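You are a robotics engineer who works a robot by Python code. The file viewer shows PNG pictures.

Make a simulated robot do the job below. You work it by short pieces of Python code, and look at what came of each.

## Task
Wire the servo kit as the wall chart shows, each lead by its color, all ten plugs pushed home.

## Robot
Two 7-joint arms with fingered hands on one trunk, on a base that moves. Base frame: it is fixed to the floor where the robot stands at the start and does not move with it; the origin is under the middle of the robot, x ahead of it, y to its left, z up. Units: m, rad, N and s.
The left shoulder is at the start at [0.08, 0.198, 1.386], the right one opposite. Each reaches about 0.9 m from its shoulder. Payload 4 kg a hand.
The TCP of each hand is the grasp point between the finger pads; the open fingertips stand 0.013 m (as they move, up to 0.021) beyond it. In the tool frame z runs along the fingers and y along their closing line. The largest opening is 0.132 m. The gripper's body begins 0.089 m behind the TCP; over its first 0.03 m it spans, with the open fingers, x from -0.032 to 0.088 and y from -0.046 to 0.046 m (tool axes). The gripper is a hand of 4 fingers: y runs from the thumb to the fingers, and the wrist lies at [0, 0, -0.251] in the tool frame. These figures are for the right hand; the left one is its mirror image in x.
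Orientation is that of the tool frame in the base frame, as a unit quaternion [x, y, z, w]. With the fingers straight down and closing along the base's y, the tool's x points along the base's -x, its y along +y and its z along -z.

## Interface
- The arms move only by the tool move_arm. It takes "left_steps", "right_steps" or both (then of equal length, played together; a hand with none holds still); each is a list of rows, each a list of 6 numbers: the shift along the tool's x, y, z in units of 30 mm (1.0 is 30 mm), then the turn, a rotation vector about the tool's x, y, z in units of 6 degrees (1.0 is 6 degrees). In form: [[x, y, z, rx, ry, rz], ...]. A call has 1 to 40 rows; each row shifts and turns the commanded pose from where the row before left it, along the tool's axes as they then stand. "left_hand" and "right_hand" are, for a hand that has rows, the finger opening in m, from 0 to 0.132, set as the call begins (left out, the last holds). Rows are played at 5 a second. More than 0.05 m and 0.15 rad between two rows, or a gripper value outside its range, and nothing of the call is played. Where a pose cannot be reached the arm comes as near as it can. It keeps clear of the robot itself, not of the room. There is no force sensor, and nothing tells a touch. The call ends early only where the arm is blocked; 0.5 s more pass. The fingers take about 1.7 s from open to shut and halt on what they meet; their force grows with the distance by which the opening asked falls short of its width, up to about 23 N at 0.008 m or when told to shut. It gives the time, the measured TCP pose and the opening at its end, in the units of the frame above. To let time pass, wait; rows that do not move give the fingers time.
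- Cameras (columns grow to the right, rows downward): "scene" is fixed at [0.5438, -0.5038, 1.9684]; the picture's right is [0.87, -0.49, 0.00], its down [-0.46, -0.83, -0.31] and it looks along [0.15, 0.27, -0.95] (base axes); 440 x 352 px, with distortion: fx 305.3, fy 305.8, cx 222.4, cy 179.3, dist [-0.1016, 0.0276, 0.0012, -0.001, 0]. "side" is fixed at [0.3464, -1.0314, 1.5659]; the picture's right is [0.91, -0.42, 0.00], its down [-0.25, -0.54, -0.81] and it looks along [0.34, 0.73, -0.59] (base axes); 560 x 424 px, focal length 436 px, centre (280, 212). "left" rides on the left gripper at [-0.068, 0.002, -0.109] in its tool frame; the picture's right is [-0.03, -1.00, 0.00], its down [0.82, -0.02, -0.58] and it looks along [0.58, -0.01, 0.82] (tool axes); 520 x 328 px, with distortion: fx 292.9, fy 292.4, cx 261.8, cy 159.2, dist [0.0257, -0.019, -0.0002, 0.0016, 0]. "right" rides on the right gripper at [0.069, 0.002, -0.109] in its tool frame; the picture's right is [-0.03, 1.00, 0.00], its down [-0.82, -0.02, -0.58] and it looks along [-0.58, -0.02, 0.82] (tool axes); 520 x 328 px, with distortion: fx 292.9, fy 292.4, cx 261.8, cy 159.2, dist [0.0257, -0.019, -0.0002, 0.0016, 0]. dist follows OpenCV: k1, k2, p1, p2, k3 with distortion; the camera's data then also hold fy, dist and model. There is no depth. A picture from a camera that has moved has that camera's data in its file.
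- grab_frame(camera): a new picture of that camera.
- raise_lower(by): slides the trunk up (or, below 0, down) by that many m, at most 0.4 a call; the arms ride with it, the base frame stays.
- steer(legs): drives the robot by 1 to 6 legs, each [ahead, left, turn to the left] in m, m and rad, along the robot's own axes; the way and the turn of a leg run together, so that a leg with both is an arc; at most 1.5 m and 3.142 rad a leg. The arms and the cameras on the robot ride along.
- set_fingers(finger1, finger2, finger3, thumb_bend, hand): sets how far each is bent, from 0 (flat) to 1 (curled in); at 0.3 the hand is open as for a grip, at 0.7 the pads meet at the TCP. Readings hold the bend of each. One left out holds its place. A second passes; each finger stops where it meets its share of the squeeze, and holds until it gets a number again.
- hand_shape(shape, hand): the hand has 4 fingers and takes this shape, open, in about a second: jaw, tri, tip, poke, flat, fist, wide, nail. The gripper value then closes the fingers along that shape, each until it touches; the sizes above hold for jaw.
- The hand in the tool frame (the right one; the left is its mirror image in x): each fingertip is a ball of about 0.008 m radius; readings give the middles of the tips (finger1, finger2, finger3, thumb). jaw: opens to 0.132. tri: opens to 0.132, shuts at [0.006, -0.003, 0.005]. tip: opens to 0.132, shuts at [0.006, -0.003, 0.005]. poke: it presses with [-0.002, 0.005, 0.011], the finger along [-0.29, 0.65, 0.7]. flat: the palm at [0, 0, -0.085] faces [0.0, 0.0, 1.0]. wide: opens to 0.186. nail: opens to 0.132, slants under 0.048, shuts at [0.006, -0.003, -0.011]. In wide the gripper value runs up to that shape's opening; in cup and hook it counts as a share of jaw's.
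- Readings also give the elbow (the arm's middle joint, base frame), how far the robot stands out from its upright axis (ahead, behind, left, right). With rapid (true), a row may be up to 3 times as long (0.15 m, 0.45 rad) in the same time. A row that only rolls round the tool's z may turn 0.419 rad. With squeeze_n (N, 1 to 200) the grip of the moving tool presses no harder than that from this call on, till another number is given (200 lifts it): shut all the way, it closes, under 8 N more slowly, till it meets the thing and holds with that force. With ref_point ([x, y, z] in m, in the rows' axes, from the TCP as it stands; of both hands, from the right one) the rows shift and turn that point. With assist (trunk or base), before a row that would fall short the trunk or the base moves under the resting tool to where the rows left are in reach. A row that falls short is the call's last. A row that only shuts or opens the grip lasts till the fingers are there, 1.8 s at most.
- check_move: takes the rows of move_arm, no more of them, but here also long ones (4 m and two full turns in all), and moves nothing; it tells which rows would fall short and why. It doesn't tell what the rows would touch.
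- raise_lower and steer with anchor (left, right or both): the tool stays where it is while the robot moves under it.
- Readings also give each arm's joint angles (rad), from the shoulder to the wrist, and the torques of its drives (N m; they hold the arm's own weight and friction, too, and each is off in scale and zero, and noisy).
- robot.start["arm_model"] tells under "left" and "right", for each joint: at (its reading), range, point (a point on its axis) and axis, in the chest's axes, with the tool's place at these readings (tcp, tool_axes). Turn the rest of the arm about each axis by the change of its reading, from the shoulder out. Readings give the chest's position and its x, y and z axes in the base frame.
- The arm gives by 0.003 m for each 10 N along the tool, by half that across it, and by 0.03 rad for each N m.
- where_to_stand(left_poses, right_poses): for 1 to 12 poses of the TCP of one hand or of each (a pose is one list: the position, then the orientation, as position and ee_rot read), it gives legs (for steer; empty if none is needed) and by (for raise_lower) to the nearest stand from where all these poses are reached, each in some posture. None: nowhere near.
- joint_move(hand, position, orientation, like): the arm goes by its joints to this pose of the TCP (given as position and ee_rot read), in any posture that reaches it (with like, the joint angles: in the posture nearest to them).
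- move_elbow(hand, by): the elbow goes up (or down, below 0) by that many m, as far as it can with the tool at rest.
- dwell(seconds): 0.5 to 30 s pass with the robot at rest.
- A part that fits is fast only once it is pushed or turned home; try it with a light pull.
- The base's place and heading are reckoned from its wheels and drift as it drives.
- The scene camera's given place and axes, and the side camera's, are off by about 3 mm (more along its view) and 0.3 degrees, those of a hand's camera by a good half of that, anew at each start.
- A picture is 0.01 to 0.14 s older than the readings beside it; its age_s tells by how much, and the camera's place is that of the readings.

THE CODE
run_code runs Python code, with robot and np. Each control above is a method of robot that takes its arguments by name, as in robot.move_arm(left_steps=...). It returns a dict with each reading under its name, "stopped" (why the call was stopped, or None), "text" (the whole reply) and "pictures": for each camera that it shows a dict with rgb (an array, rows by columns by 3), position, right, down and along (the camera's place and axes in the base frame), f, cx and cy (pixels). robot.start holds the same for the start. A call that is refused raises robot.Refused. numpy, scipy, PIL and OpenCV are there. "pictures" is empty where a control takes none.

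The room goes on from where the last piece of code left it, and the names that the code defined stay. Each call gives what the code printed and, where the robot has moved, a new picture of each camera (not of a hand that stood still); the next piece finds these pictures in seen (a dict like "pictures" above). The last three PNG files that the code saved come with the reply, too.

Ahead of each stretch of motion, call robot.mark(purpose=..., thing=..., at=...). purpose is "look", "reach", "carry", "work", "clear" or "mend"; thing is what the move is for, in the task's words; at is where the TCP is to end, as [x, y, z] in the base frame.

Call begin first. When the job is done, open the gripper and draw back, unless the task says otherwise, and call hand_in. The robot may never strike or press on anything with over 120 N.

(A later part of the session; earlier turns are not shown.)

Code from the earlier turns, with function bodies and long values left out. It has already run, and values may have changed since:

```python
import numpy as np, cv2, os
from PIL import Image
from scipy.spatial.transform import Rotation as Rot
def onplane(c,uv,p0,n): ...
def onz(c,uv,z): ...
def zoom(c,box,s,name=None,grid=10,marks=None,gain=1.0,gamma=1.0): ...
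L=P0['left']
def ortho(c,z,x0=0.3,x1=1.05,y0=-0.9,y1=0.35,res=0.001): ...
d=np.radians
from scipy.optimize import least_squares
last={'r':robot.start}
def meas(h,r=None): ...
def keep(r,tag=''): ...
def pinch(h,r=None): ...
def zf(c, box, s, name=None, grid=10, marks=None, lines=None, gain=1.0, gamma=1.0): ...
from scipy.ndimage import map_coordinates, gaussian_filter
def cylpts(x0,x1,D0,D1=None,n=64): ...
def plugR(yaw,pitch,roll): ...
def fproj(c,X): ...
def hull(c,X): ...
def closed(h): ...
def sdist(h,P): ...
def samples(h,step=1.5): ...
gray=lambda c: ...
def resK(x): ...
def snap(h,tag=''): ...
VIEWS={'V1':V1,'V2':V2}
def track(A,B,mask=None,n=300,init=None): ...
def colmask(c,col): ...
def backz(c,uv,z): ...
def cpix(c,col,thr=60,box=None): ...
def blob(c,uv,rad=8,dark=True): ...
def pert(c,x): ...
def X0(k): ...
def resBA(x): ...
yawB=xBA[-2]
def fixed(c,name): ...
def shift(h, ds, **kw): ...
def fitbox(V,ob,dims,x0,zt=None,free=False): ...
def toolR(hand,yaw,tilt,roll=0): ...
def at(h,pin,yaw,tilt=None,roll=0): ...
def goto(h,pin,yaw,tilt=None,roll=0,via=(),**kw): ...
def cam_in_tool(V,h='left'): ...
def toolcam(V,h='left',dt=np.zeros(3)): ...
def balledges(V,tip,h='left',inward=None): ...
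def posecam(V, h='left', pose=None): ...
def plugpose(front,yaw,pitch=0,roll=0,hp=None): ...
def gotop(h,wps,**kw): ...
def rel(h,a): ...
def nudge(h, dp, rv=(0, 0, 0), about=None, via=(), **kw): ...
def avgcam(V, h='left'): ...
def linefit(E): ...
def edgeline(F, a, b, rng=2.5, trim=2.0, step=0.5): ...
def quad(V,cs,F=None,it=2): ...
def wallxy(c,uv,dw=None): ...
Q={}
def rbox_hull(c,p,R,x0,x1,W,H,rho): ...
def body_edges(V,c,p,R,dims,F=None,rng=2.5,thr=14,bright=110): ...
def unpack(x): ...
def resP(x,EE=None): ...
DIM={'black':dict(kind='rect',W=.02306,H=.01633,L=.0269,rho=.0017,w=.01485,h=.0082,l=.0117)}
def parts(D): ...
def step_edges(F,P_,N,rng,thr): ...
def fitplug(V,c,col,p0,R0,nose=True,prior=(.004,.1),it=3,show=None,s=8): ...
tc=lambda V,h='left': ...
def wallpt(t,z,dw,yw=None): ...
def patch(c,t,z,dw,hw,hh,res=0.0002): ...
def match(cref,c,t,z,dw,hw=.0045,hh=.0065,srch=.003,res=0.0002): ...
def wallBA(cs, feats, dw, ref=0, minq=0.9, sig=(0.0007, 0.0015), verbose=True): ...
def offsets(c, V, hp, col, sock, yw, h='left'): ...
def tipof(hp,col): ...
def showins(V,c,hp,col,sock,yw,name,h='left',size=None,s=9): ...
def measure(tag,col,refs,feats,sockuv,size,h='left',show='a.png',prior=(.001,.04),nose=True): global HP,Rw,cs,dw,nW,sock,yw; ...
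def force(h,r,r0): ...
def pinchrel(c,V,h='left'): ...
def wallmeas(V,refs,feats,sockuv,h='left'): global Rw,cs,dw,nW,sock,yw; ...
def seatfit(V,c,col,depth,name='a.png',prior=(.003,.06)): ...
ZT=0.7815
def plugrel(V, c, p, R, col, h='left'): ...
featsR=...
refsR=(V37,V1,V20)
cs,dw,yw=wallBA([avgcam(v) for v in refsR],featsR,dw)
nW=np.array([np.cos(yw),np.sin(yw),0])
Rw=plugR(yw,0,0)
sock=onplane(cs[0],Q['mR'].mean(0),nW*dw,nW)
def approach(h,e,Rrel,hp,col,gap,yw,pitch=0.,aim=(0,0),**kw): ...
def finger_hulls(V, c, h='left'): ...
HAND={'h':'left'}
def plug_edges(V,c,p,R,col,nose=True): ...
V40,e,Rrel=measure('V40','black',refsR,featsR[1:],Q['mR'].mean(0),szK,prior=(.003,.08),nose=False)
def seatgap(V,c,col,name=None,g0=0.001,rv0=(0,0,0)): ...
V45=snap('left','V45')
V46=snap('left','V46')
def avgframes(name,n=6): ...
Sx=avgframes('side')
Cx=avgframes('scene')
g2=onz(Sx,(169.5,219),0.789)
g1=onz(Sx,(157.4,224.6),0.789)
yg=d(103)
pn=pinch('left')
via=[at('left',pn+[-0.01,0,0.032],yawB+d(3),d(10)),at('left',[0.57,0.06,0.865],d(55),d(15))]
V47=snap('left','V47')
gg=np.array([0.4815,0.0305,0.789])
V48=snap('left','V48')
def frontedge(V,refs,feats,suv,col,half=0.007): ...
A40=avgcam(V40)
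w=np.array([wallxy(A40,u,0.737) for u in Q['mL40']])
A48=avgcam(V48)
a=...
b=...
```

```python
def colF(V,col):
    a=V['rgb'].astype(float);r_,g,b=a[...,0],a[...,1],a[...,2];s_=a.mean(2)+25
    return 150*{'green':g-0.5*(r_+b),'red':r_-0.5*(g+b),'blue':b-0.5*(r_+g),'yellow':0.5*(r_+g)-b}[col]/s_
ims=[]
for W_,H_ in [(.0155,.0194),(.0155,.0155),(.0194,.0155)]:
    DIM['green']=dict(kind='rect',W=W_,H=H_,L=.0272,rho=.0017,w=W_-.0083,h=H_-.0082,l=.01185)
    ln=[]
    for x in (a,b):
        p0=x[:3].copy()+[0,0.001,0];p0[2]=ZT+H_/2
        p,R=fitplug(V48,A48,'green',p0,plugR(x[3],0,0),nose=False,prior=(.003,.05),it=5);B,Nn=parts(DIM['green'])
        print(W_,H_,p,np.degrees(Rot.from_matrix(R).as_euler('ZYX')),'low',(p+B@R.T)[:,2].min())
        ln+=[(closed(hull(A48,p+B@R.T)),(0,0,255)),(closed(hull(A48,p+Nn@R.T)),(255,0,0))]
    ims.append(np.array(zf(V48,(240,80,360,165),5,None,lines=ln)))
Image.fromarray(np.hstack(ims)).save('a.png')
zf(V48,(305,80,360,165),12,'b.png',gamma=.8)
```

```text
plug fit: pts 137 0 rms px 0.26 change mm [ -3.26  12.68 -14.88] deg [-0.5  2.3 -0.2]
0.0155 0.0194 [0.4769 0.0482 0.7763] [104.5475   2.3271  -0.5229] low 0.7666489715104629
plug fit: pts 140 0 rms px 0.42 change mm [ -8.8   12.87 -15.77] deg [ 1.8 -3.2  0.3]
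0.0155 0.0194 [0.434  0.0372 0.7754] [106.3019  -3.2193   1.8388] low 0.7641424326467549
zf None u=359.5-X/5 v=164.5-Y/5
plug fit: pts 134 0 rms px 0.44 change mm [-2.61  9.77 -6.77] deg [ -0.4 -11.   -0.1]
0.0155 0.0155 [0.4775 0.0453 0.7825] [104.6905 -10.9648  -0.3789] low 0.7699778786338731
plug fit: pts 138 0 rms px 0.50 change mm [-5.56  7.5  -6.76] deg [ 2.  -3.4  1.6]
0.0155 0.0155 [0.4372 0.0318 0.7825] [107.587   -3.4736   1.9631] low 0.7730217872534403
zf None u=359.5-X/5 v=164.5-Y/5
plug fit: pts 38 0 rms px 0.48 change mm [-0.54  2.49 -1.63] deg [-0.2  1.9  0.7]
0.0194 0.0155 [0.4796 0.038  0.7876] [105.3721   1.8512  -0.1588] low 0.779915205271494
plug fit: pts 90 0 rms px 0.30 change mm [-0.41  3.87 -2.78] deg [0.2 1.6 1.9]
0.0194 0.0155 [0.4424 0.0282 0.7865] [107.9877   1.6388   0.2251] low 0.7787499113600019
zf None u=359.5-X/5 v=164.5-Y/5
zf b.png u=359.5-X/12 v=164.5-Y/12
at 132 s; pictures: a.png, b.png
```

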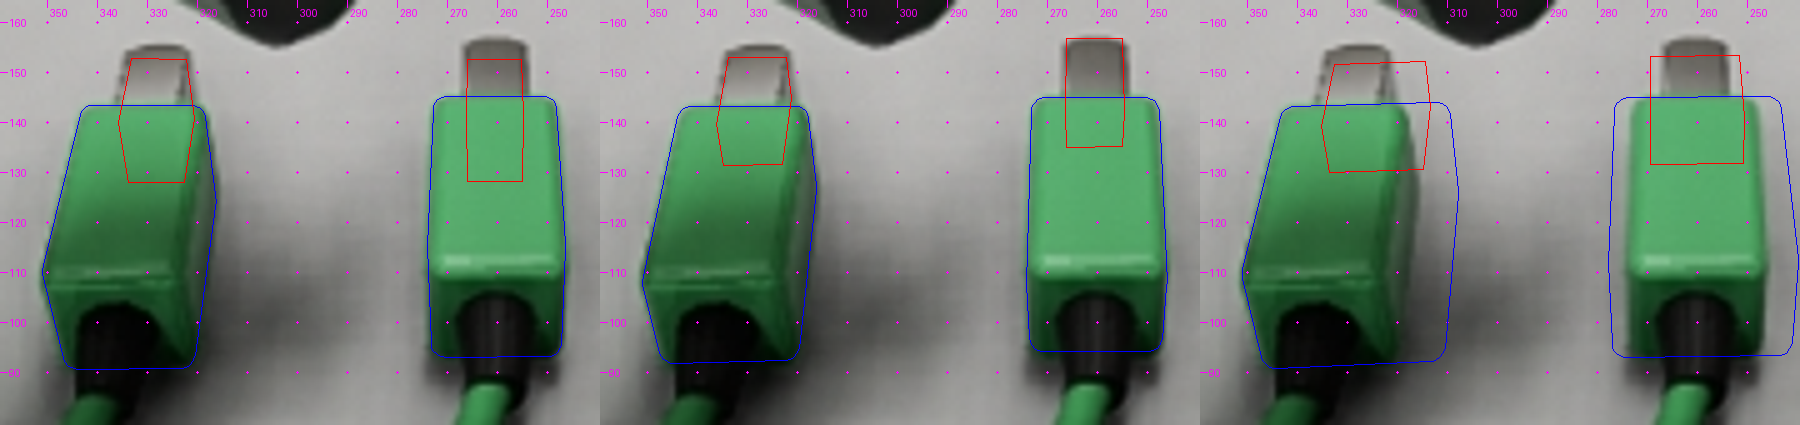

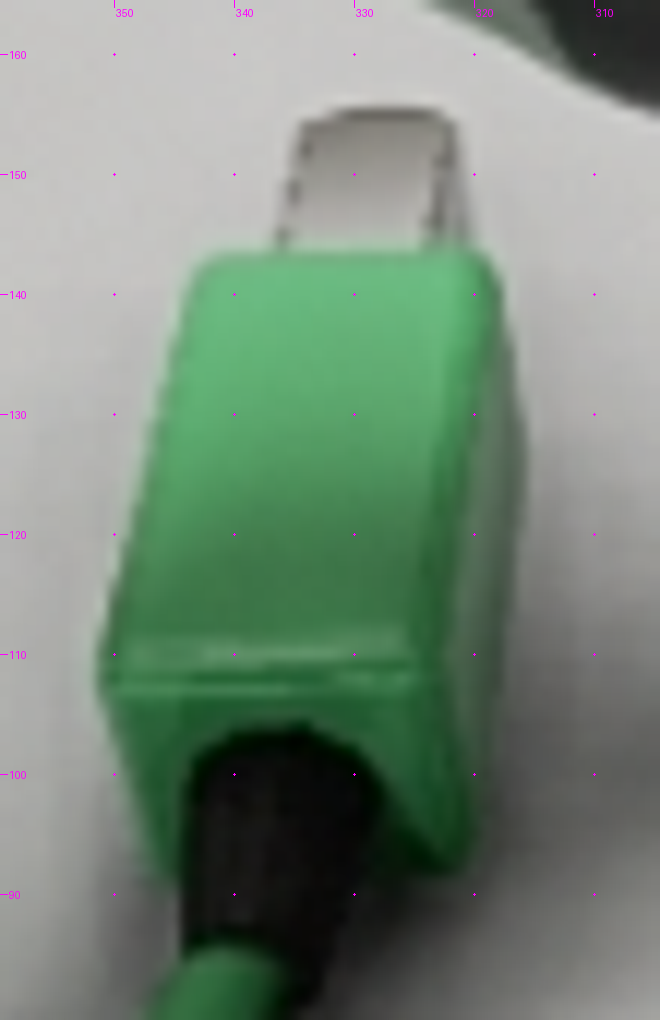

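```python
def multifit(col,items,dm0,zt=None,it=3,nosepts={},sig=(0.0007,0.0015),flat=0.01):
    # items: list of (pose0, [(V,cam),...]); dm0: W,H,L,rho,w,h,l
    D=DIM[col];keys=['W','H','L','rho','w','h','l'];n=len(items);vs=[];
    for _,vv in items:
        for V,c in vv:
            if not any(V is u for u,_ in vs): vs.append((V,c))
    vi=lambda V:[i for i,(u,_) in enumerate(vs) if u is V][0]
    x=np.r_[dm0,np.concatenate([p for p,_ in items]),np.zeros(6*len(vs))]
    def un(x):
        D2=dict(D);D2.update(zip(keys,x[:7]))
        if D['kind']=='round':D2['H']=D2['W'];D2['h']=D2['w']
        return D2,x[7:7+6*n].reshape(n,6),[pert(c,x[7+6*n+6*i:13+6*n+6*i]) for i,(_,c) in enumerate(vs)]
    for _ in range(it):
        D2,ps,cc=un(x);DIM[col]=D2
        EE={(j,vi(V)):plug_edges(V,cc[vi(V)],ps[j,:3],plugR(*ps[j,3:]),col,False)[0] for j,(_,vv) in enumerate(items) for V,c in vv}
        def f(x):
            D2,ps,cc=un(x);B,Nn=parts(D2);out=list((x[7+6*n:].reshape(-1,6)/np.repeat(sig,3)).ravel())+list((x[:7]-dm0)/np.array([.004,.004,.004,.0005,.003,.003,.002]))
            for (j,i),E in EE.items():
                X=ps[j,:3]+B@plugR(*ps[j,3:]).T;out+=list(sdist(hull(cc[i],X),E)/.6)
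                for (sy,sz),uv in nosepts.get((j,i),{}).items(): out+=list((fproj(cc[i],ps[j,:3]+plugR(*ps[j,3:])@[D2['l'],sy*D2['w']/2,sz*D2['h']/2])[0]-uv)/.3)
            for j in range(n):
                if zt is not None: out.append(((ps[j,:3]+B@plugR(*ps[j,3:]).T)[:,2].min()-zt)/.0003);out.append(ps[j,4]/flat)
                if D['kind']=='round': out.append(ps[j,5]/.01)
            return np.array(out)
        s=least_squares(f,x,x_scale=1e-3,loss='soft_l1',max_nfev=20);x=s.x
    D2,ps,cc=un(x);DIM[col]=D2;print({k:round(1e3*D2[k],2) for k in keys},'cost %.0f/%d'%(s.cost,len(s.fun)))
    for p in ps:print(p[:3],np.degrees(p[3:]))
    return ps,cc
DIM['green']=dict(kind='rect',W=.0138,H=.0173,L=.0245,rho=.0016,w=.0075,h=.011,l=.0118)
ps,cc=multifit('green',[(np.array([.4801,.0350,.790,d(104.6),0,0]),[(V48,A48)]),(np.array([.4428,.024,.790,d(106),0,0]),[(V48,A48)])],np.array([.0138,.0173,.0245,.0016,.0075,.011,.0118]),ZT,
  nosepts={(0,0):{(1,1):(267,156.8),(-1,1):(254,156.8)},(1,0):{(1,1):(334.5,155.3),(-1,1):(321.5,155.5)}})
B,Nn=parts(DIM['green']);ln=[]
for p in ps: R=plugR(*p[3:]);ln+=[(closed(hull(cc[0],p[:3]+B@R.T)),(0,0,255)),(closed(hull(cc[0],p[:3]+Nn@R.T)),(255,0,0))]
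zf(V48,(240,80,360,165),9,'a.png',lines=ln)
o,f,rt,ypr,dy,hr=plugrel(V48,cc[0],ps[0,:3],plugR(*ps[0,3:]),'green')
# the same plug as the start picture saw it from the side
pL=ps[1].copy();pL[:2]+=[0,0.003]
p,R=fitplug(L,L,'green',pL[:3],plugR(*pL[3:]),nose=False,prior=(.004,.02),it=6);print(p)
Image.fromarray(np.array(zf(L,(285,25,355,70),14,None,lines=[(closed(hull(L,p+B@R.T)),(0,0,255)),(closed(hull(L,p+Nn@R.T)),(255,0,0))]))).save('b.png')
```

```text
{'W': np.float64(14.06), 'H': np.float64(16.3), 'L': np.float64(26.06), 'rho': np.float64(2.12), 'w': np.float64(7.74), 'h': np.float64(11.6), 'l': np.float64(11.97)} cost 32/298
[0.4799 0.0356 0.7898] [104.4345   0.0678  -0.4847]
[0.4418 0.0243 0.7896] [107.5629   0.0121   0.7318]
zf a.png u=359.5-X/9 v=164.5-Y/9
plug front [0.4799 0.0356 0.7898] ypr [104.4   0.1  -0.5] low z 0.7816
pinch fwd,right,up mm [-11.    0.6  33.5] hand yaw-plug yaw -1.5 hand roll -0.1 tilt 16.1
plug fit: pts 89 0 rms px 0.44 change mm [ 0.43  3.73 15.23] deg [ 7.1 -1.2 -0.2]
[0.4422 0.0311 0.8048]
zf None u=354.5-X/14 v=69.5-Y/14
at 132 s; pictures: a.png, b.png
```

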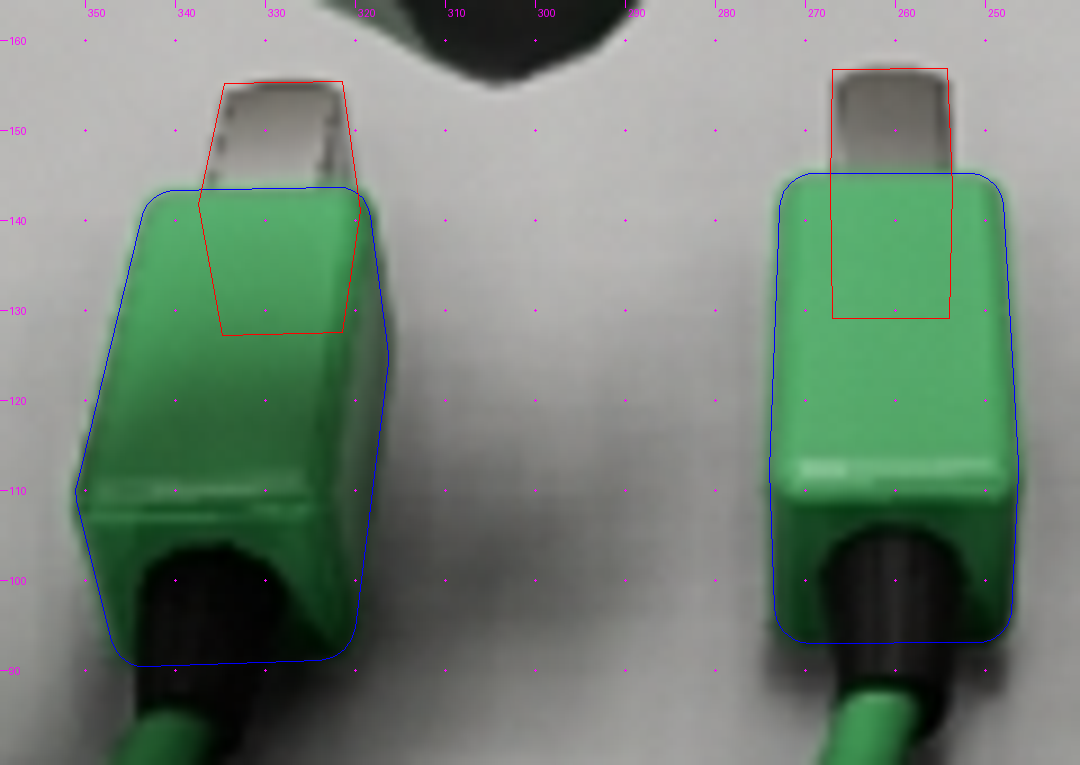

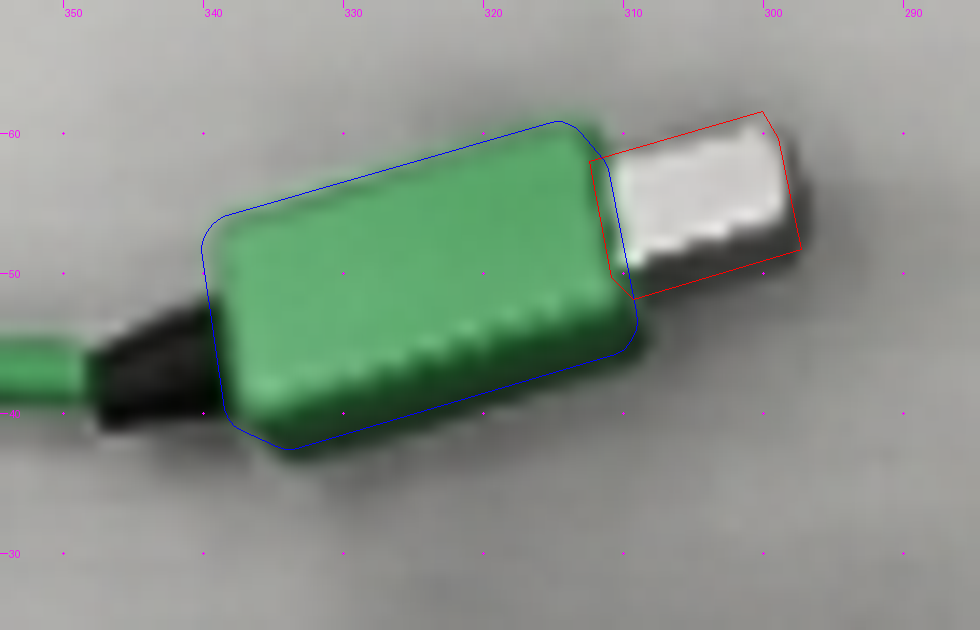

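```python
print(last['r']['left_fingertips'])
yl=0.0215;h0=ps[0,2]-ZT+o[2]   # pinch height over the bench
def ballway(pts,fw):
    return [(fw-o[0])*f+(1e-3*a_+yl-o[1])*rt+np.array([0,0,1e-3*b_-h0]) for a_,b_ in pts]
way=ballway([(-17.5,30),(-17,16),(-14.5,15.7),(-10.2,20.3),(-4.2,24),(2.4,26),(9.5,26.3),(13.5,25.5)],-0.015)
robot.mark(purpose='work',thing='green lead, first plug (roll it onto its broad side)',at=[float(v) for v in meas('left')[0]+way[-1]])
r=nudge('left',way[-1],via=way[:-1],v=0.005)
V49=snap('left','V49');zf(V49,(220,90,420,220),6,'a.png',gamma=.8)
```

```text
[[-0.0179, 0.1044, -0.0129], [0.0188, 0.0211, 0.0063], [0.0174, -0.021, 0.006], [-0.0183, -0.1009, -0.015]]
left t 134.8 stop None p [0.5214 0.0131 0.8076] err mm [-1.3  1.3 -0.1] rot err [ 0.0024 -0.0023 -0.0014] open 0.1895 q [-0.311, -0.145, 0.44, 1.566, 1.778, 2.641, 2.484] chest z 1.3126
zf a.png u=419.5-X/6 v=219.5-Y/6
at 135 s; pictures: scene, left, side, a.png
```

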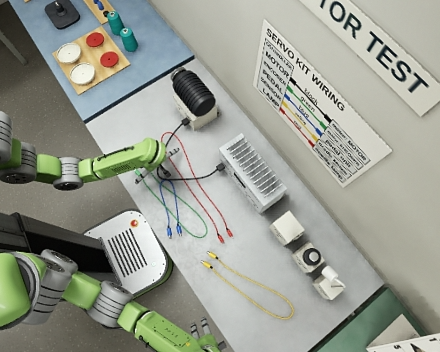

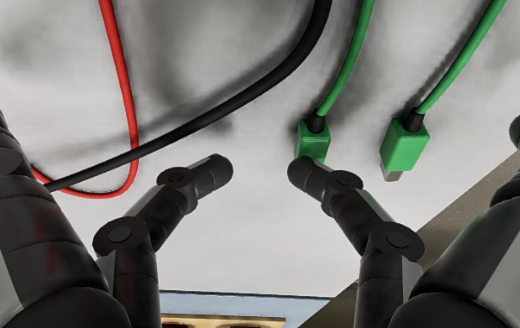

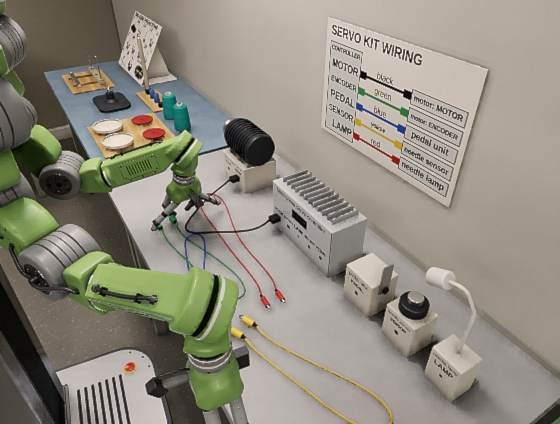

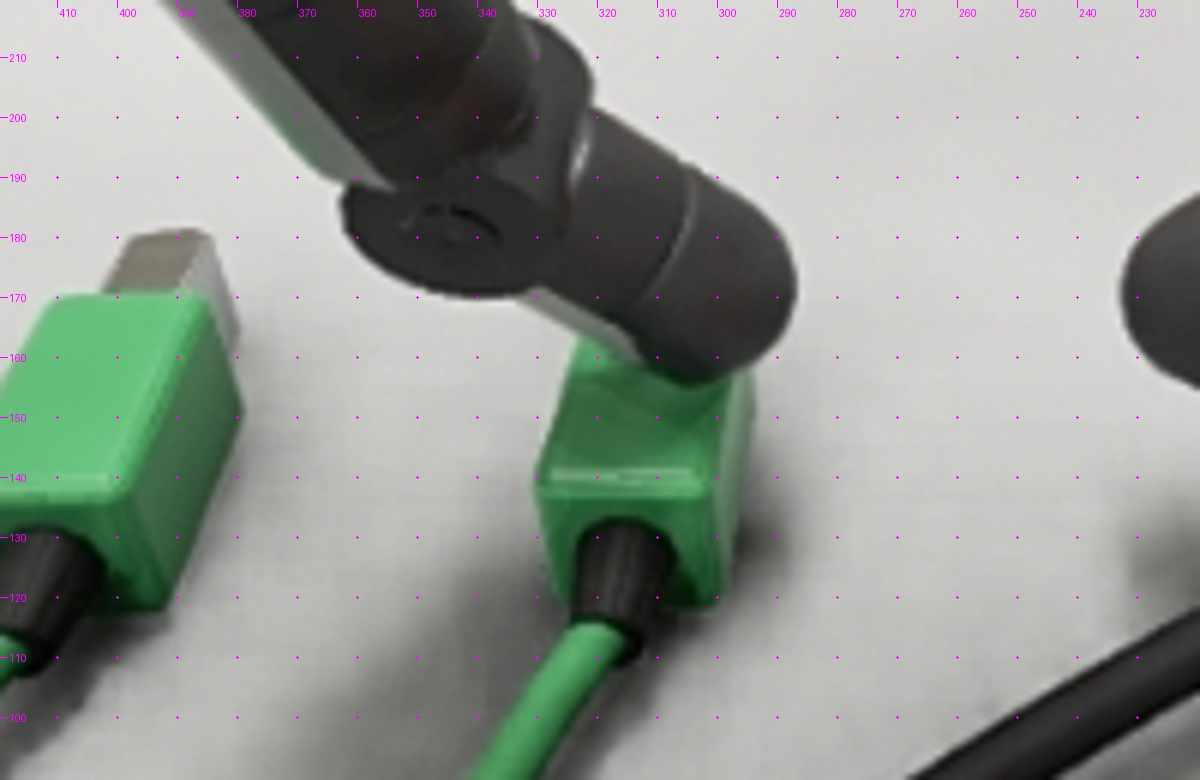

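```python
A49=avgcam(V49)
def colF(V,col):
    a=V['rgb'].astype(float);r_,g,b=a[...,0],a[...,1],a[...,2]
    return {'green':g-0.5*(r_+b),'red':r_-0.5*(g+b),'blue':b-0.5*(r_+g),'yellow':0.5*(r_+g)-b}[col]
def plug_edges(V,c,p,R,col,nose=True):
    D=DIM[col];B,Nn=parts(D);hb=hull(c,p+B@R.T);hn=hull(c,p+Nn@R.T);a=V['rgb'].astype(float);G=a@[.299,.587,.114]
    P_,N=samples(hb,1.0);k=np.ones(len(P_),bool)
    if 'r' in V:
        for fh in finger_hulls(V,c,HAND['h']): k&=sdist(fh,P_+2.5*N)>1.5
    k&=sdist(hull(c,p+cylpts(-D['L']-.025,-D['L'],.006,.0085)@R.T),P_)>1.5
    P_,N=P_[k],N[k];smp=lambda F,t:map_coordinates(F,[(P_+t*N)[:,1],(P_+t*N)[:,0]],order=1)
    if col=='black':
        k=smp(G,3)>55;Eb=step_edges(-G,P_[k],N[k],2.5,35)
    else:
        # colour finds the edge, brightness (sharper) refines it where it has a clear step
        Cf_=colF(V,col);E0=[];ss=np.arange(-2,2.01,.1)
        for q,n in zip(P_,N):
            e_=step_edges(Cf_,q[None],n[None],3.0,14)
            if not len(e_): continue
            q=e_[0];Qq=q+ss[:,None]*n;v=map_coordinates(G,[Qq[:,1],Qq[:,0]],order=1);sg=np.sign(v[:4].mean()-v[-4:].mean())
            e2=step_edges(sg*G,q[None],n[None],1.8,22)
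            if len(e2) and np.linalg.norm(e2[0]-q)<1.3: E0.append(e2[0])
            elif COLONLY[0]: E0.append(q)
        Eb=np.array(E0).reshape(-1,2)
    En=np.zeros((0,2))
    if nose:
        P_,N=samples(hn,0.7);k=sdist(hb,P_)>2.0;En=np.vstack([step_edges(G,P_[k],N[k],1.8,18),step_edges(-G,P_[k],N[k],1.8,18)])
    return Eb,En
COLONLY=[False]
a=fitbox(A49,{(1,1,1):(330.3,138),(1,-1,1):(301.5,138),(1,1,-1):(326,117.5),(1,-1,-1):(299.5,117.8),(0,-1,-1):(293.5,149)},np.array([.0135,.016,.0245]),[.49,.037,.79,d(100),0,0],ZT)
ps,cc=multifit('green',[(ps[0],[(V48,A48)]),(ps[1],[(V48,A48),(V49,A49)]),(a,[(V49,A49)])],np.array([.014,.017,.026,.0018,.0075,.0113,.0118]),ZT,
  nosepts={(0,0):{(1,1):(267,156.8),(-1,1):(254,156.8)},(1,0):{(1,1):(334.5,155.3),(-1,1):(321.5,155.5)},(1,1):{(1,1):(398,180.3),(-1,1):(385,181.8),(-1,-1):(379,163.5)}})
B,Nn=parts(DIM['green']);ln=[]
for p in ps[1:]: R=plugR(*p[3:]);ln+=[(closed(hull(cc[1],p[:3]+B@R.T)),(0,0,255)),(closed(hull(cc[1],p[:3]+Nn@R.T)),(255,0,0))]
zf(V49,(280,100,440,195),8,'a.png',lines=ln)
o,f,rt,ypr,dy,hr=plugrel(V49,cc[1],ps[2,:3],plugR(*ps[2,3:]),'green')
```

```text
front [0.4884 0.0376 0.7906] ypr [102.4445  -3.4769   0.0967] low z 0.7811 [] [ 0.   0.9  0.3  0.2 -0.3 -0.3 -0.3 -1.4  0.3  0.8 -0.4]
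{'W': np.float64(14.53), 'H': np.float64(15.8), 'L': np.float64(27.1), 'rho': np.float64(2.08), 'w': np.float64(7.54), 'h': np.float64(12.94), 'l': np.float64(10.77)} cost 26/420
[0.4796 0.0371 0.7896] [104.6315   0.0347   0.4262]
[0.4415 0.026  0.7894] [107.4189   0.0835  -0.6768]
[0.4878 0.0392 0.7893] [102.3717   0.      -0.0272]
zf a.png u=439.5-X/8 v=194.5-Y/8
plug front [0.4878 0.0392 0.7893] ypr [102.4   0.   -0. ] low z 0.7814
pinch fwd,right,up mm [-14.4  27.   18.3] hand yaw-plug yaw 0.5 hand roll -0.1 tilt 16.0
at 135 s; pictures: a.png
```

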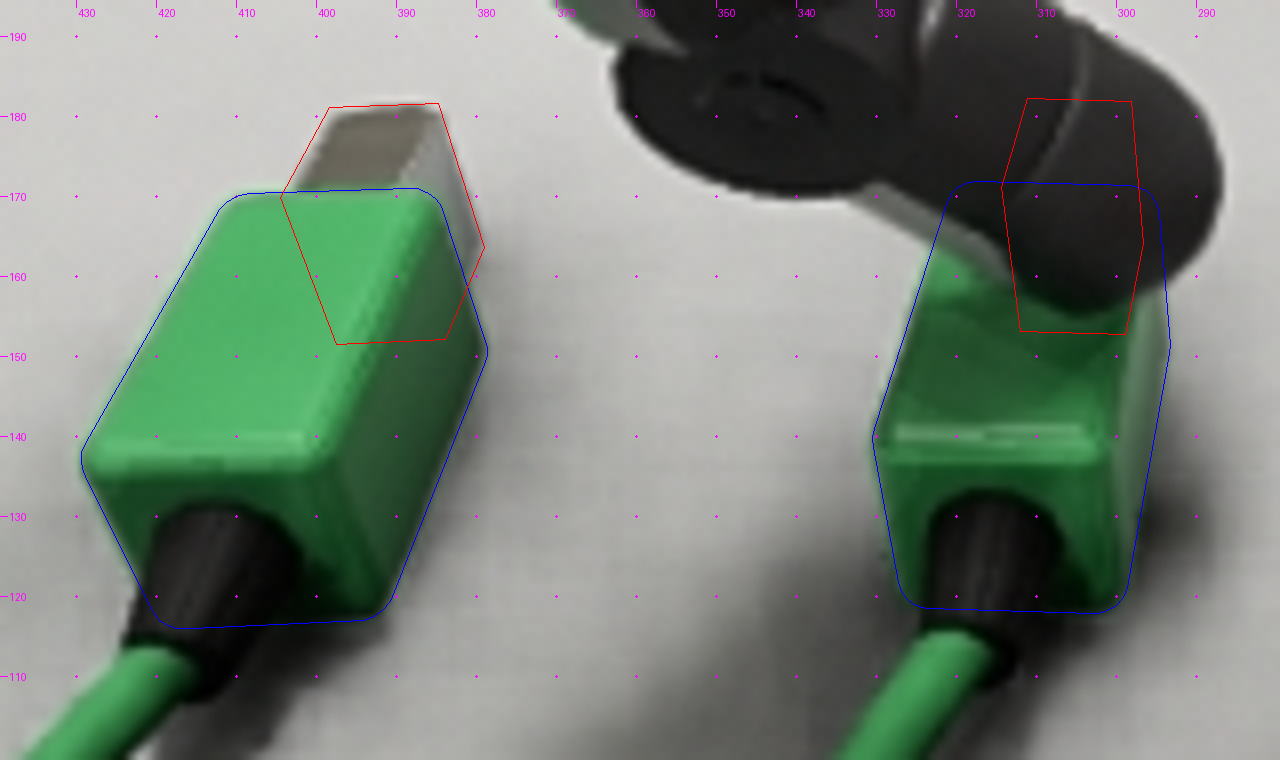

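```python
import inspect
names=['proj','fproj','ray','onz','onplane','tri','backz','zoom','zf','ortho','wallview','avgframes','fixed','fkJ','ik','evalstand','toolR','at','meas','pinch','cmd','sync','keep','go','goto','gotop','nudge','shift','snap','avgcam','tc','plugR','fitbox','parts','plug_edges','fitplug','multifit','plugrel','plugpose','tipof','quad','wallxy','wallBA','offsets','approach','measure','wallmeas','pinchrel','seatgap','frontedge','force','showins','ballway']
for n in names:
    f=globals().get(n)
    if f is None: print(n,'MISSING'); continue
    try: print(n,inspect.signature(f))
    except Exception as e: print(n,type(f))
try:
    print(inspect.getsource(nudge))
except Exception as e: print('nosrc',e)
import time
```

```text
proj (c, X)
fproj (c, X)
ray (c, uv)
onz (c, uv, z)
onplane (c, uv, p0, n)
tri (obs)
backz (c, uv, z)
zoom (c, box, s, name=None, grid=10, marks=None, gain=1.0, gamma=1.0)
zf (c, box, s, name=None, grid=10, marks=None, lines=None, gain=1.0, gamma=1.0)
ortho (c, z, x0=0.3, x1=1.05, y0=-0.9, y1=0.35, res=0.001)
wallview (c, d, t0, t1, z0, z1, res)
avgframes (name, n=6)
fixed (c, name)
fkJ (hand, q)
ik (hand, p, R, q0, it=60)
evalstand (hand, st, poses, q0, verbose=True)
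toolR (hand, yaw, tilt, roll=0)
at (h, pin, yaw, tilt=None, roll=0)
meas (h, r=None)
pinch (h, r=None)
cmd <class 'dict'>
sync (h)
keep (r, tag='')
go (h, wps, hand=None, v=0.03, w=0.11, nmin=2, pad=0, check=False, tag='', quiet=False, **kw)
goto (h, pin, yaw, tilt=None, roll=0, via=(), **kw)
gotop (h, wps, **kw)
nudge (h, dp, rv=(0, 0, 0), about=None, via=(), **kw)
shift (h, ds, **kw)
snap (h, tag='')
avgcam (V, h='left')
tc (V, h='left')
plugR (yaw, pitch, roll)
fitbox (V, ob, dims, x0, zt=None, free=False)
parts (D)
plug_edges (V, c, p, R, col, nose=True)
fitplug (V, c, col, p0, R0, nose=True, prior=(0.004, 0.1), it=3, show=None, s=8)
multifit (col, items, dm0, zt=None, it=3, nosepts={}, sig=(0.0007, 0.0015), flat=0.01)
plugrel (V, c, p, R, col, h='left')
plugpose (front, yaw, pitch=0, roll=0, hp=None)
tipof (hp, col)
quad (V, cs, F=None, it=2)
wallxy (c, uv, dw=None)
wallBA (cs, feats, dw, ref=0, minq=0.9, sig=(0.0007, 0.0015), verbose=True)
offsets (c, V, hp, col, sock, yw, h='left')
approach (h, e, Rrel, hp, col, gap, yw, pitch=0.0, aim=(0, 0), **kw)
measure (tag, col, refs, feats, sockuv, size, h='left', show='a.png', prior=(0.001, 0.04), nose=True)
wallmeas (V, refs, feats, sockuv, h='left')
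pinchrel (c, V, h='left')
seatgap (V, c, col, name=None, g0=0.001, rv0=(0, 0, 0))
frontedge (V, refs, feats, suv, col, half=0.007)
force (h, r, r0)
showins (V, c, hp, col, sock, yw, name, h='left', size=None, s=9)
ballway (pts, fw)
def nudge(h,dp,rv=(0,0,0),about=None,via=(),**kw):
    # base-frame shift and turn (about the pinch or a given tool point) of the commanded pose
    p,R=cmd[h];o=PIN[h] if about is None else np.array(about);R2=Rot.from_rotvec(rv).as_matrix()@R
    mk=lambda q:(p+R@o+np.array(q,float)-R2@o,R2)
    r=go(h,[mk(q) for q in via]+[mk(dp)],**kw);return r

at 135 s; pictures: none, as the robot has not moved
```

```python
V50=snap('left','V50')
S=avgframes('side');C=avgframes('scene')
zf(V50,(0,0,520,328),2,'a.png',grid=50)
zoom(S,(0,0,560,424),2,'b.png',grid=50)
ortho(C,ZT+0.008,0.33,0.9,-0.85,0.3,0.001).save('c.png')
print(last['r']['text'])
print(ps,o,f,rt,h0,yl)
```

```text
zf a.png u=519.5-X/2 v=327.5-Y/2
clock: 134.8
left_position: [0.5214, 0.0131, 0.8076]
left_ee_rot: [0.617, 0.774, 0.088, -0.108]
left_opening: 0.1895
left_shape: fingers
left_bend: [0.0, 0.62, 0.62, 0.0]
left_fingertips: [[-0.0179, 0.1044, -0.0129], [0.0188, 0.0211, 0.0063], [0.0174, -0.021, 0.006], [-0.0183, -0.1009, -0.015]]
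left_joint angles: [-0.311, -0.145, 0.44, 1.566, 1.778, 2.641, 2.484]
left_joint torques: [-0.26, 8.29, 9.3, 7.11, -0.33, -0.06, 0.11]
left_elbow: [0.2479, 0.0349, 0.9963]
right_position: [0.4149, -0.6675, 0.9108]
right_ee_rot: [-0.001, 1.0, 0.001, -0.001]
right_opening: 0.1321
right_shape: jaw
right_bend: [0.3, 0.3, 0.3, 0.3]
right_fingertips: [[0.0179, 0.0733, 0.0052], [-0.0175, 0.0739, 0.0051], [-0.018, -0.0745, 0.0049], [0.0189, -0.0735, 0.0052]]
right_joint angles: [0.977, -0.365, 1.325, 0.97, 2.152, 2.506, -0.396]
right_joint torques: [-0.29, 9.7, 13.35, 6.34, -0.03, -0.07, 0.0]
right_elbow: [0.2455, -0.4192, 1.0894]
left joints allow a turn about the tool's z of: [5.934, -0.524]
trunk travel left (down, up): [-0.72, 0.12]
robot x, y, heading: [0.1107, -0.144, 0.006]
stands out: [0.53, 0.275, 0.282, 0.61]
chest position: [0.1126, -0.1422, 1.3126]
chest axes: [[1.0, 0.0014, -0.0014], [-0.0014, 1.0, 0.001], [0.0014, -0.001, 1.0]]
[[ 0.4796  0.0371  0.7896  1.8262  0.0006  0.0074]
 [ 0.4415  0.026   0.7894  1.8748  0.0015 -0.0118]
 [ 0.4878  0.0392  0.7893  1.7867  0.     -0.0005]] [-0.0144  0.027   0.0183] <function ballway at 0x7f7c10385a80> [0.9768 0.2143 0.    ] 0.04183585958264391 0.0215
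at 135 s; pictures: a.png, b.png, c.png
```

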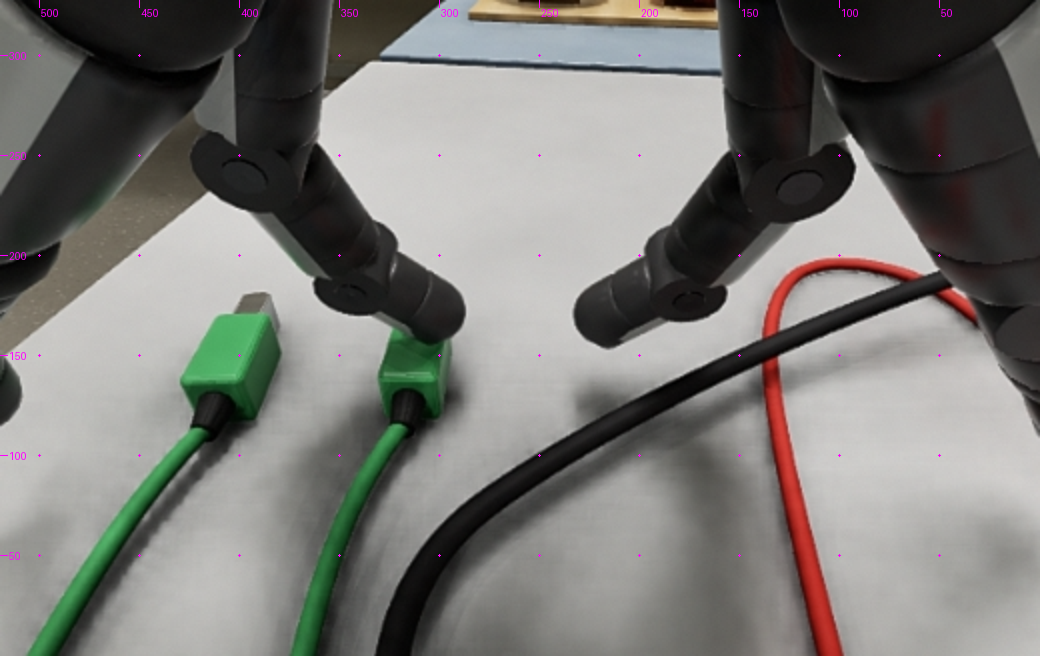

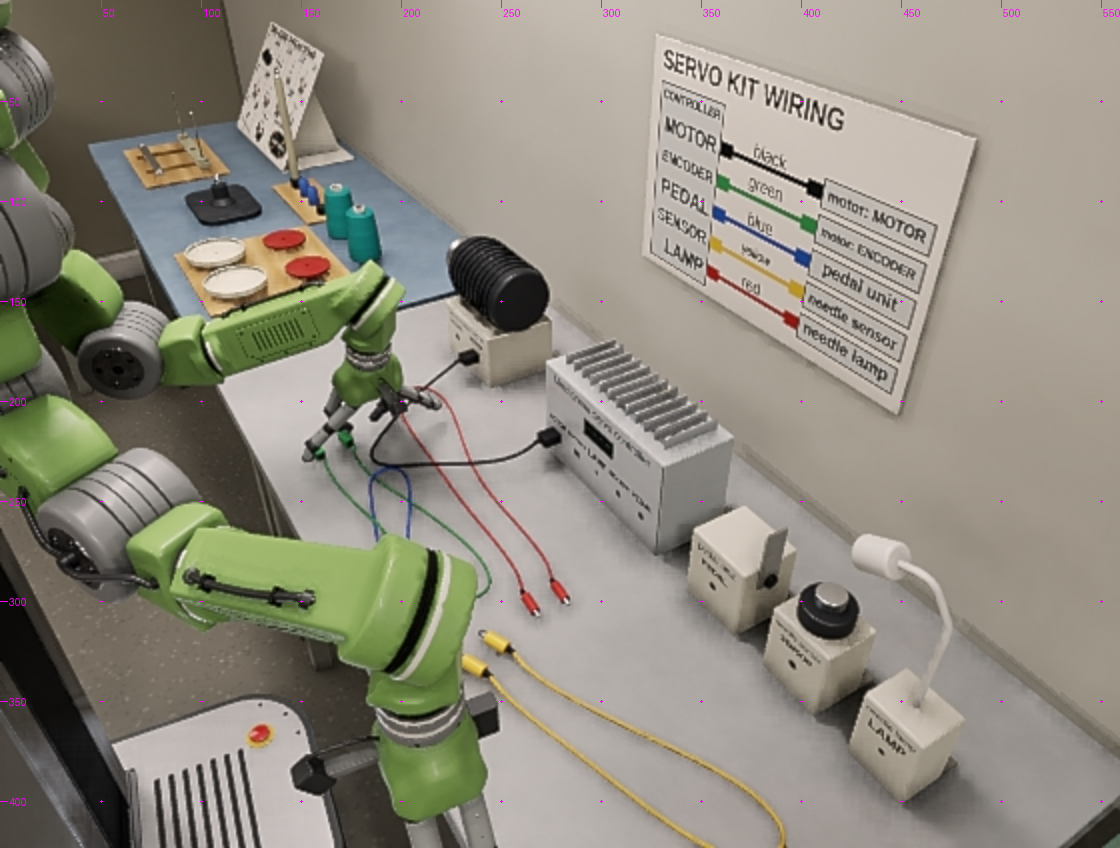

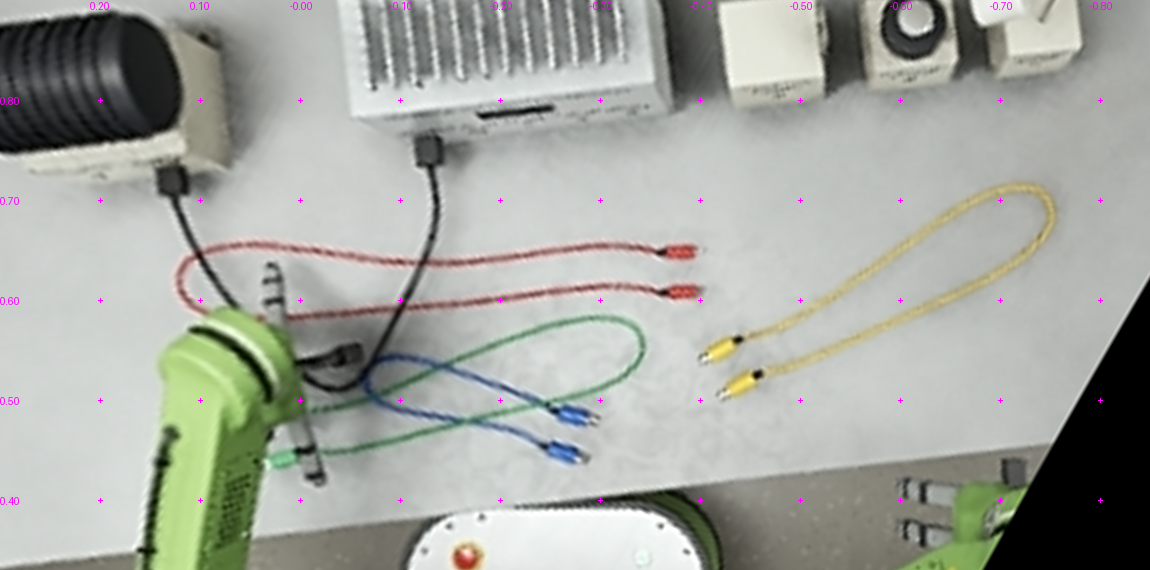

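```python
f=np.array([-rt[1],rt[0],0.])
zf(V50,(285,100,440,195),7,'a.png',gamma=.8)
print(Q['mL40'])
u=np.mean(Q['mL40'],0).astype(int)
zf(V40,(u[0]-70,u[1]-60,u[0]+120,u[1]+70),5,'b.png',gamma=.8)
print([ (k,np.round(VIEWS[k]['position'],3)) for k in list(VIEWS)[-12:]])
```

```text
zf a.png u=439.5-X/7 v=194.5-Y/7
[[407.9378 206.6393]
 [379.5711 205.7964]
 [376.1011 191.2626]
 [402.9778 192.1196]]
zf b.png u=510.5-X/5 v=267.5-Y/5
[('V39', array([0.609, 0.116, 0.933])), ('V40', array([0.605, 0.115, 0.924])), ('V41', array([0.609, 0.117, 0.927])), ('V42', array([0.588, 0.095, 0.923])), ('V43', array([0.593, 0.095, 0.922])), ('V44', array([0.595, 0.095, 0.924])), ('V45', array([0.595, 0.092, 0.926])), ('V46', array([0.59 , 0.094, 0.926])), ('V47', array([0.589, 0.093, 0.925])), ('V48', array([ 0.51 , -0.086,  0.909])), ('V49', array([ 0.544, -0.079,  0.894])), ('V50', array([ 0.544, -0.079,  0.894]))]
at 135 s; pictures: a.png, b.png
```

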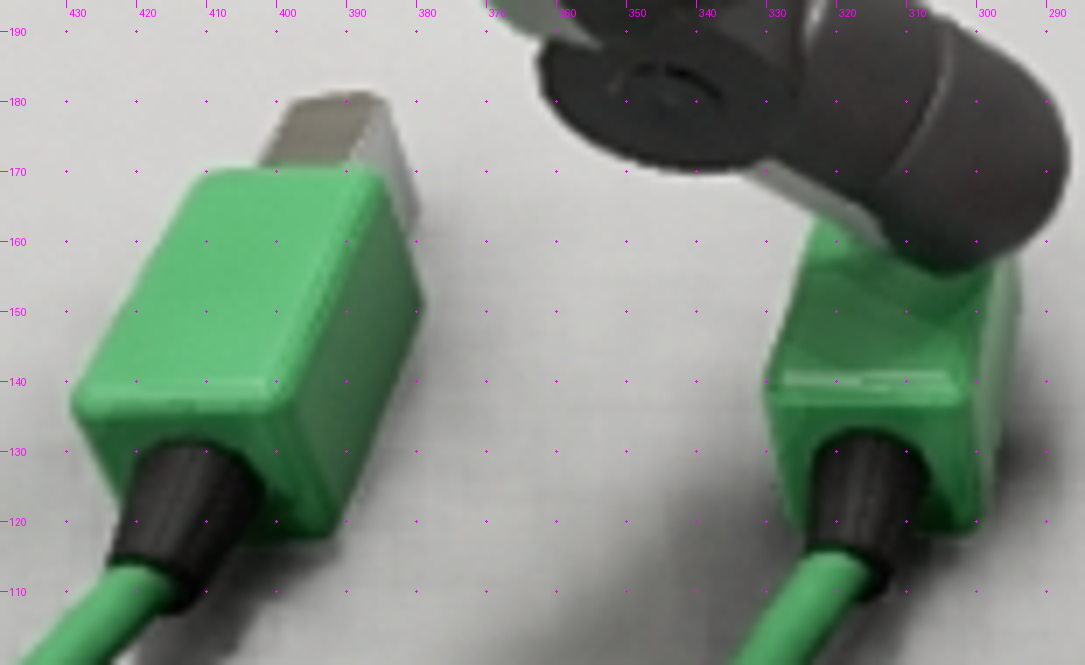

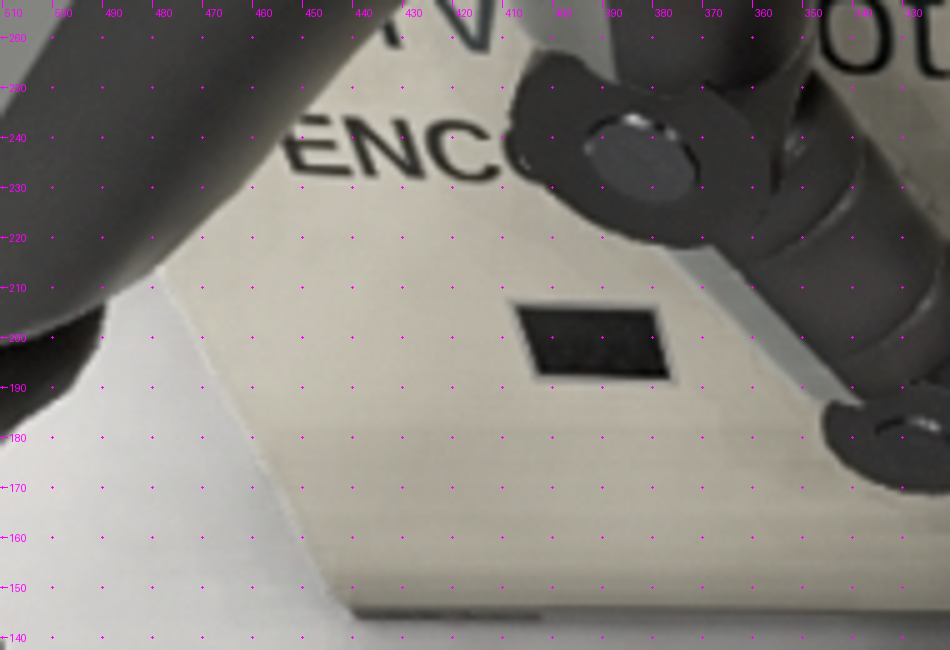

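```python
t=tc(V50)
for nm,uv in dict(dipL=(347,180),pipL=(398,240),dipR=(175,177),pipR=(120,236)).items():
    X=onplane(t,uv,[0.018-0.008,0,0],[1,0,0]);print(nm,np.round(1e3*X,1))
```

```text
dipL [ 10.  -37.7 -10. ]
pipL [ 10.  -47.3 -41.6]
dipR [ 10.   35.2 -10.3]
pipR [ 10.   45.8 -41.9]
at 135 s; pictures: none, as the robot has not moved
```

```python
h='left'
h0=ps[2,2]-ZT+o[2]
robot.mark(purpose='reach',thing='green plug',at=[0.478,0.02,0.805])
r=keep(robot.set_fingers(finger2=0.643,finger3=0.643,hand=h));print(r['left_fingertips'])
yl=0.5*(r['left_fingertips'][1][1]-r['left_fingertips'][2][1]);print(yl)
def ballway(pts,fw,side):
    return [(fw-o[0])*f+(1e-3*a_-side*yl-o[1])*rt+np.array([0,0,1e-3*b_-h0]) for a_,b_ in pts]
w_=ballway([(20,26.5),(5.5,25.3)],-0.014,1)
shift(h,w_,v=0.02)
V51=snap(h,'V51')
zf(V51,(170,90,400,230),5,'a.png',gamma=.8)
COLONLY[0]=True
c=avgcam(V51)
p,R=fitplug(V51,c,'green',ps[2,:3],plugR(*ps[2,3:]),nose=False,prior=(.002,.03),show='b.png')
o,f,rt,ypr,dy,rl=plugrel(V51,c,p,R,'green')
```

```text
[[-0.0179, 0.1044, -0.0129], [0.0174, 0.0177, 0.0054], [0.0178, -0.0175, 0.0058], [-0.0183, -0.1009, -0.015]]
0.0176
left t 136.6 stop None p [0.4833 0.0059 0.8063] err mm [-1.1  2.1 -0.6] rot err [ 0.0022 -0.0021 -0.0029] open 0.1895 q [-0.368, -0.262, 0.466, 1.665, 1.744, 2.691, 2.499] chest z 1.3125
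pinch [0.4792 0.0241 0.8065]
zf a.png u=399.5-X/5 v=229.5-Y/5
plug fit: pts 105 0 rms px 0.35 change mm [-0.56  0.88 -0.65] deg [-1.6 -0.1  0.1]
zf b.png u=290.5-X/8 v=219.5-Y/8
plug front [0.4872 0.0401 0.7887] ypr [102.5  -0.1  -1.6] low z 0.7806
pinch fwd,right,up mm [-13.9 -11.8  17.7] hand yaw-plug yaw 0.4 hand roll -0.2 tilt 16.0
at 137 s; pictures: scene, left, side, a.png, b.png
```

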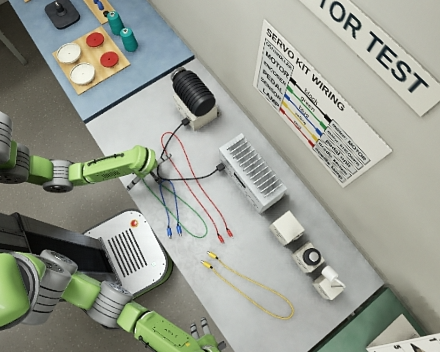

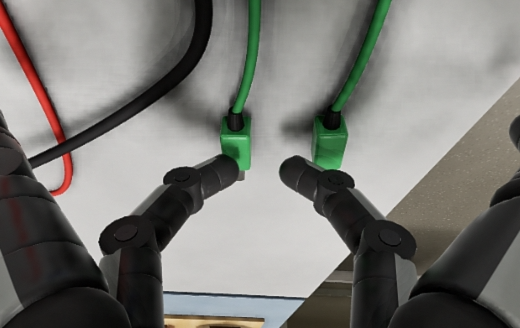

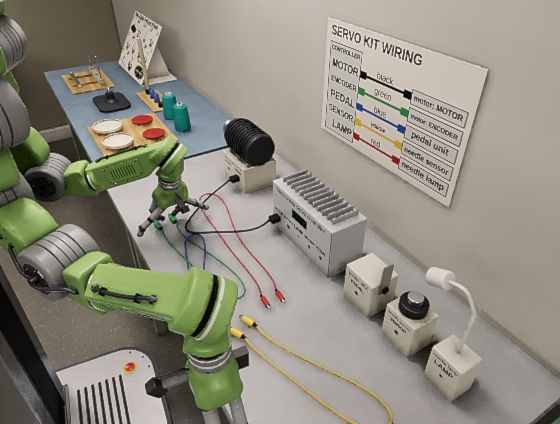

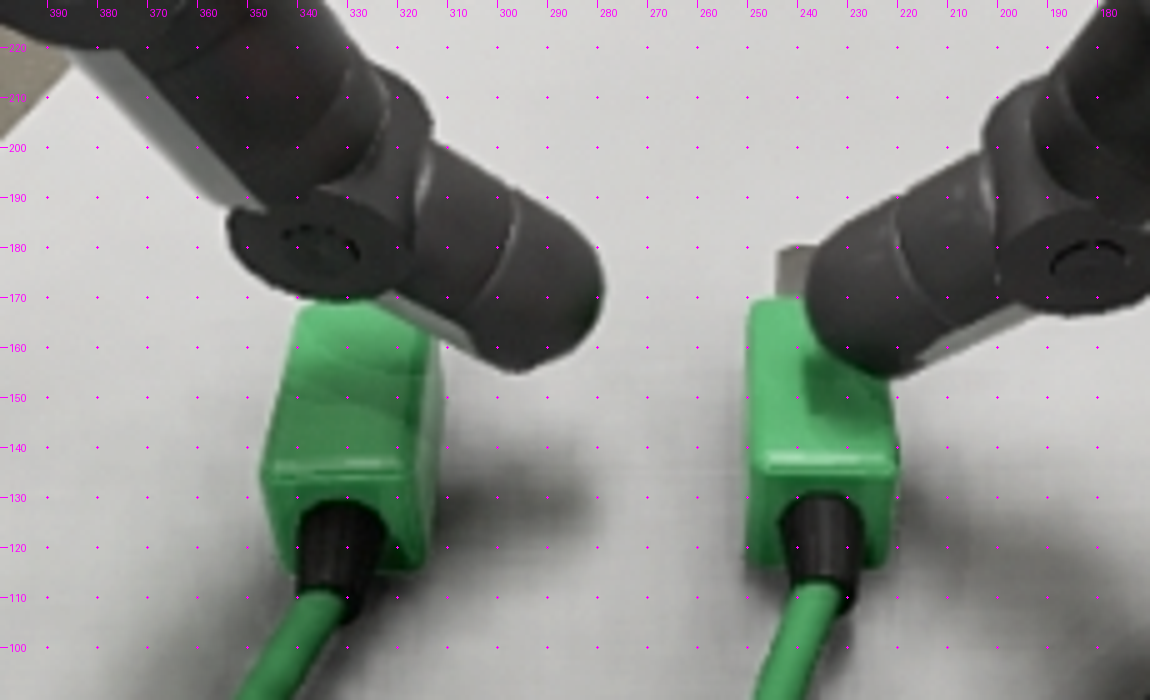

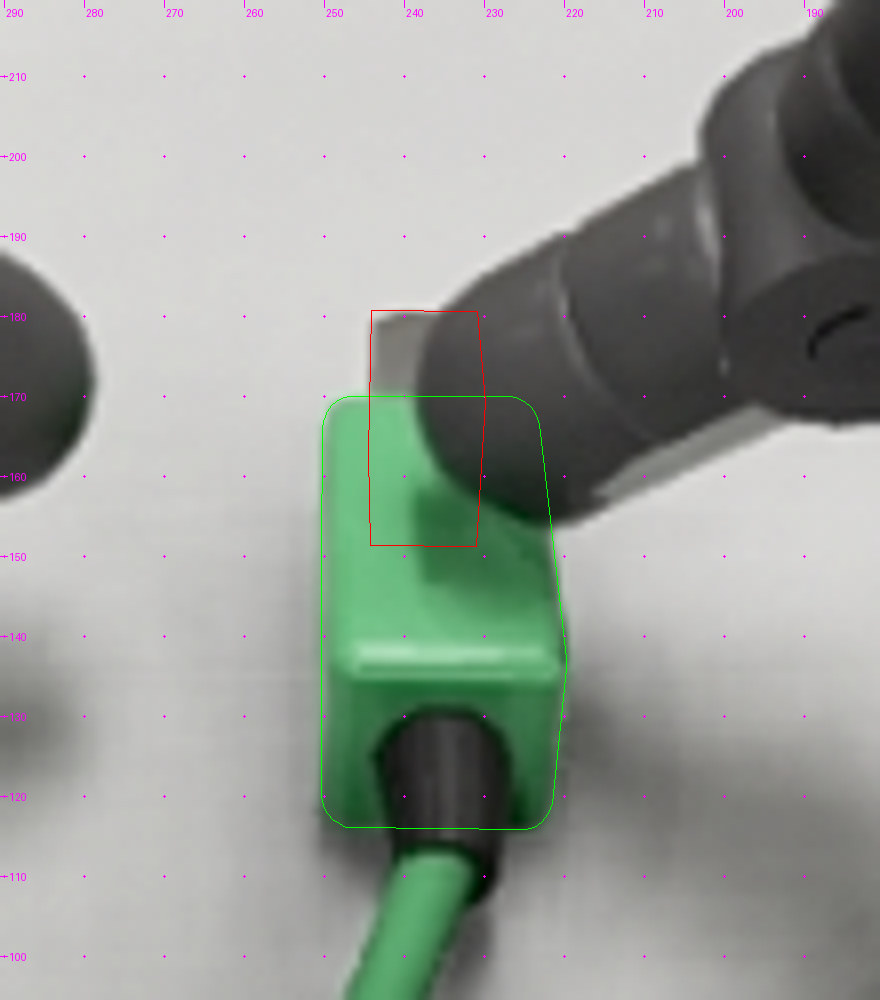

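```python
h0=0.0079+o[2]
robot.mark(purpose='work',thing='green plug',at=[0.505,0.012,0.799])
w_=ballway([(5.8,22.2),(10.2,21.9),(13.7,21.1),(17.7,19.8),(20.7,18.4),(25,16.8),(30,16.5)],-0.014,1)
shift(h,w_,v=0.004)
V52=snap(h,'V52')
zf(V52,(170,90,400,230),5,'a.png',gamma=.8)
```

```text
left t 138.8 stop None p [0.5061 0.0106 0.797 ] err mm [-2.   1.7 -0.7] rot err [-0.0038  0.0017  0.0063] open 0.1895 q [-0.325, -0.169, 0.396, 1.616, 1.813, 2.615, 2.534] chest z 1.3134
pinch [0.5018 0.0288 0.7971]
zf a.png u=399.5-X/5 v=229.5-Y/5
at 139 s; pictures: scene, left, side, a.png
```

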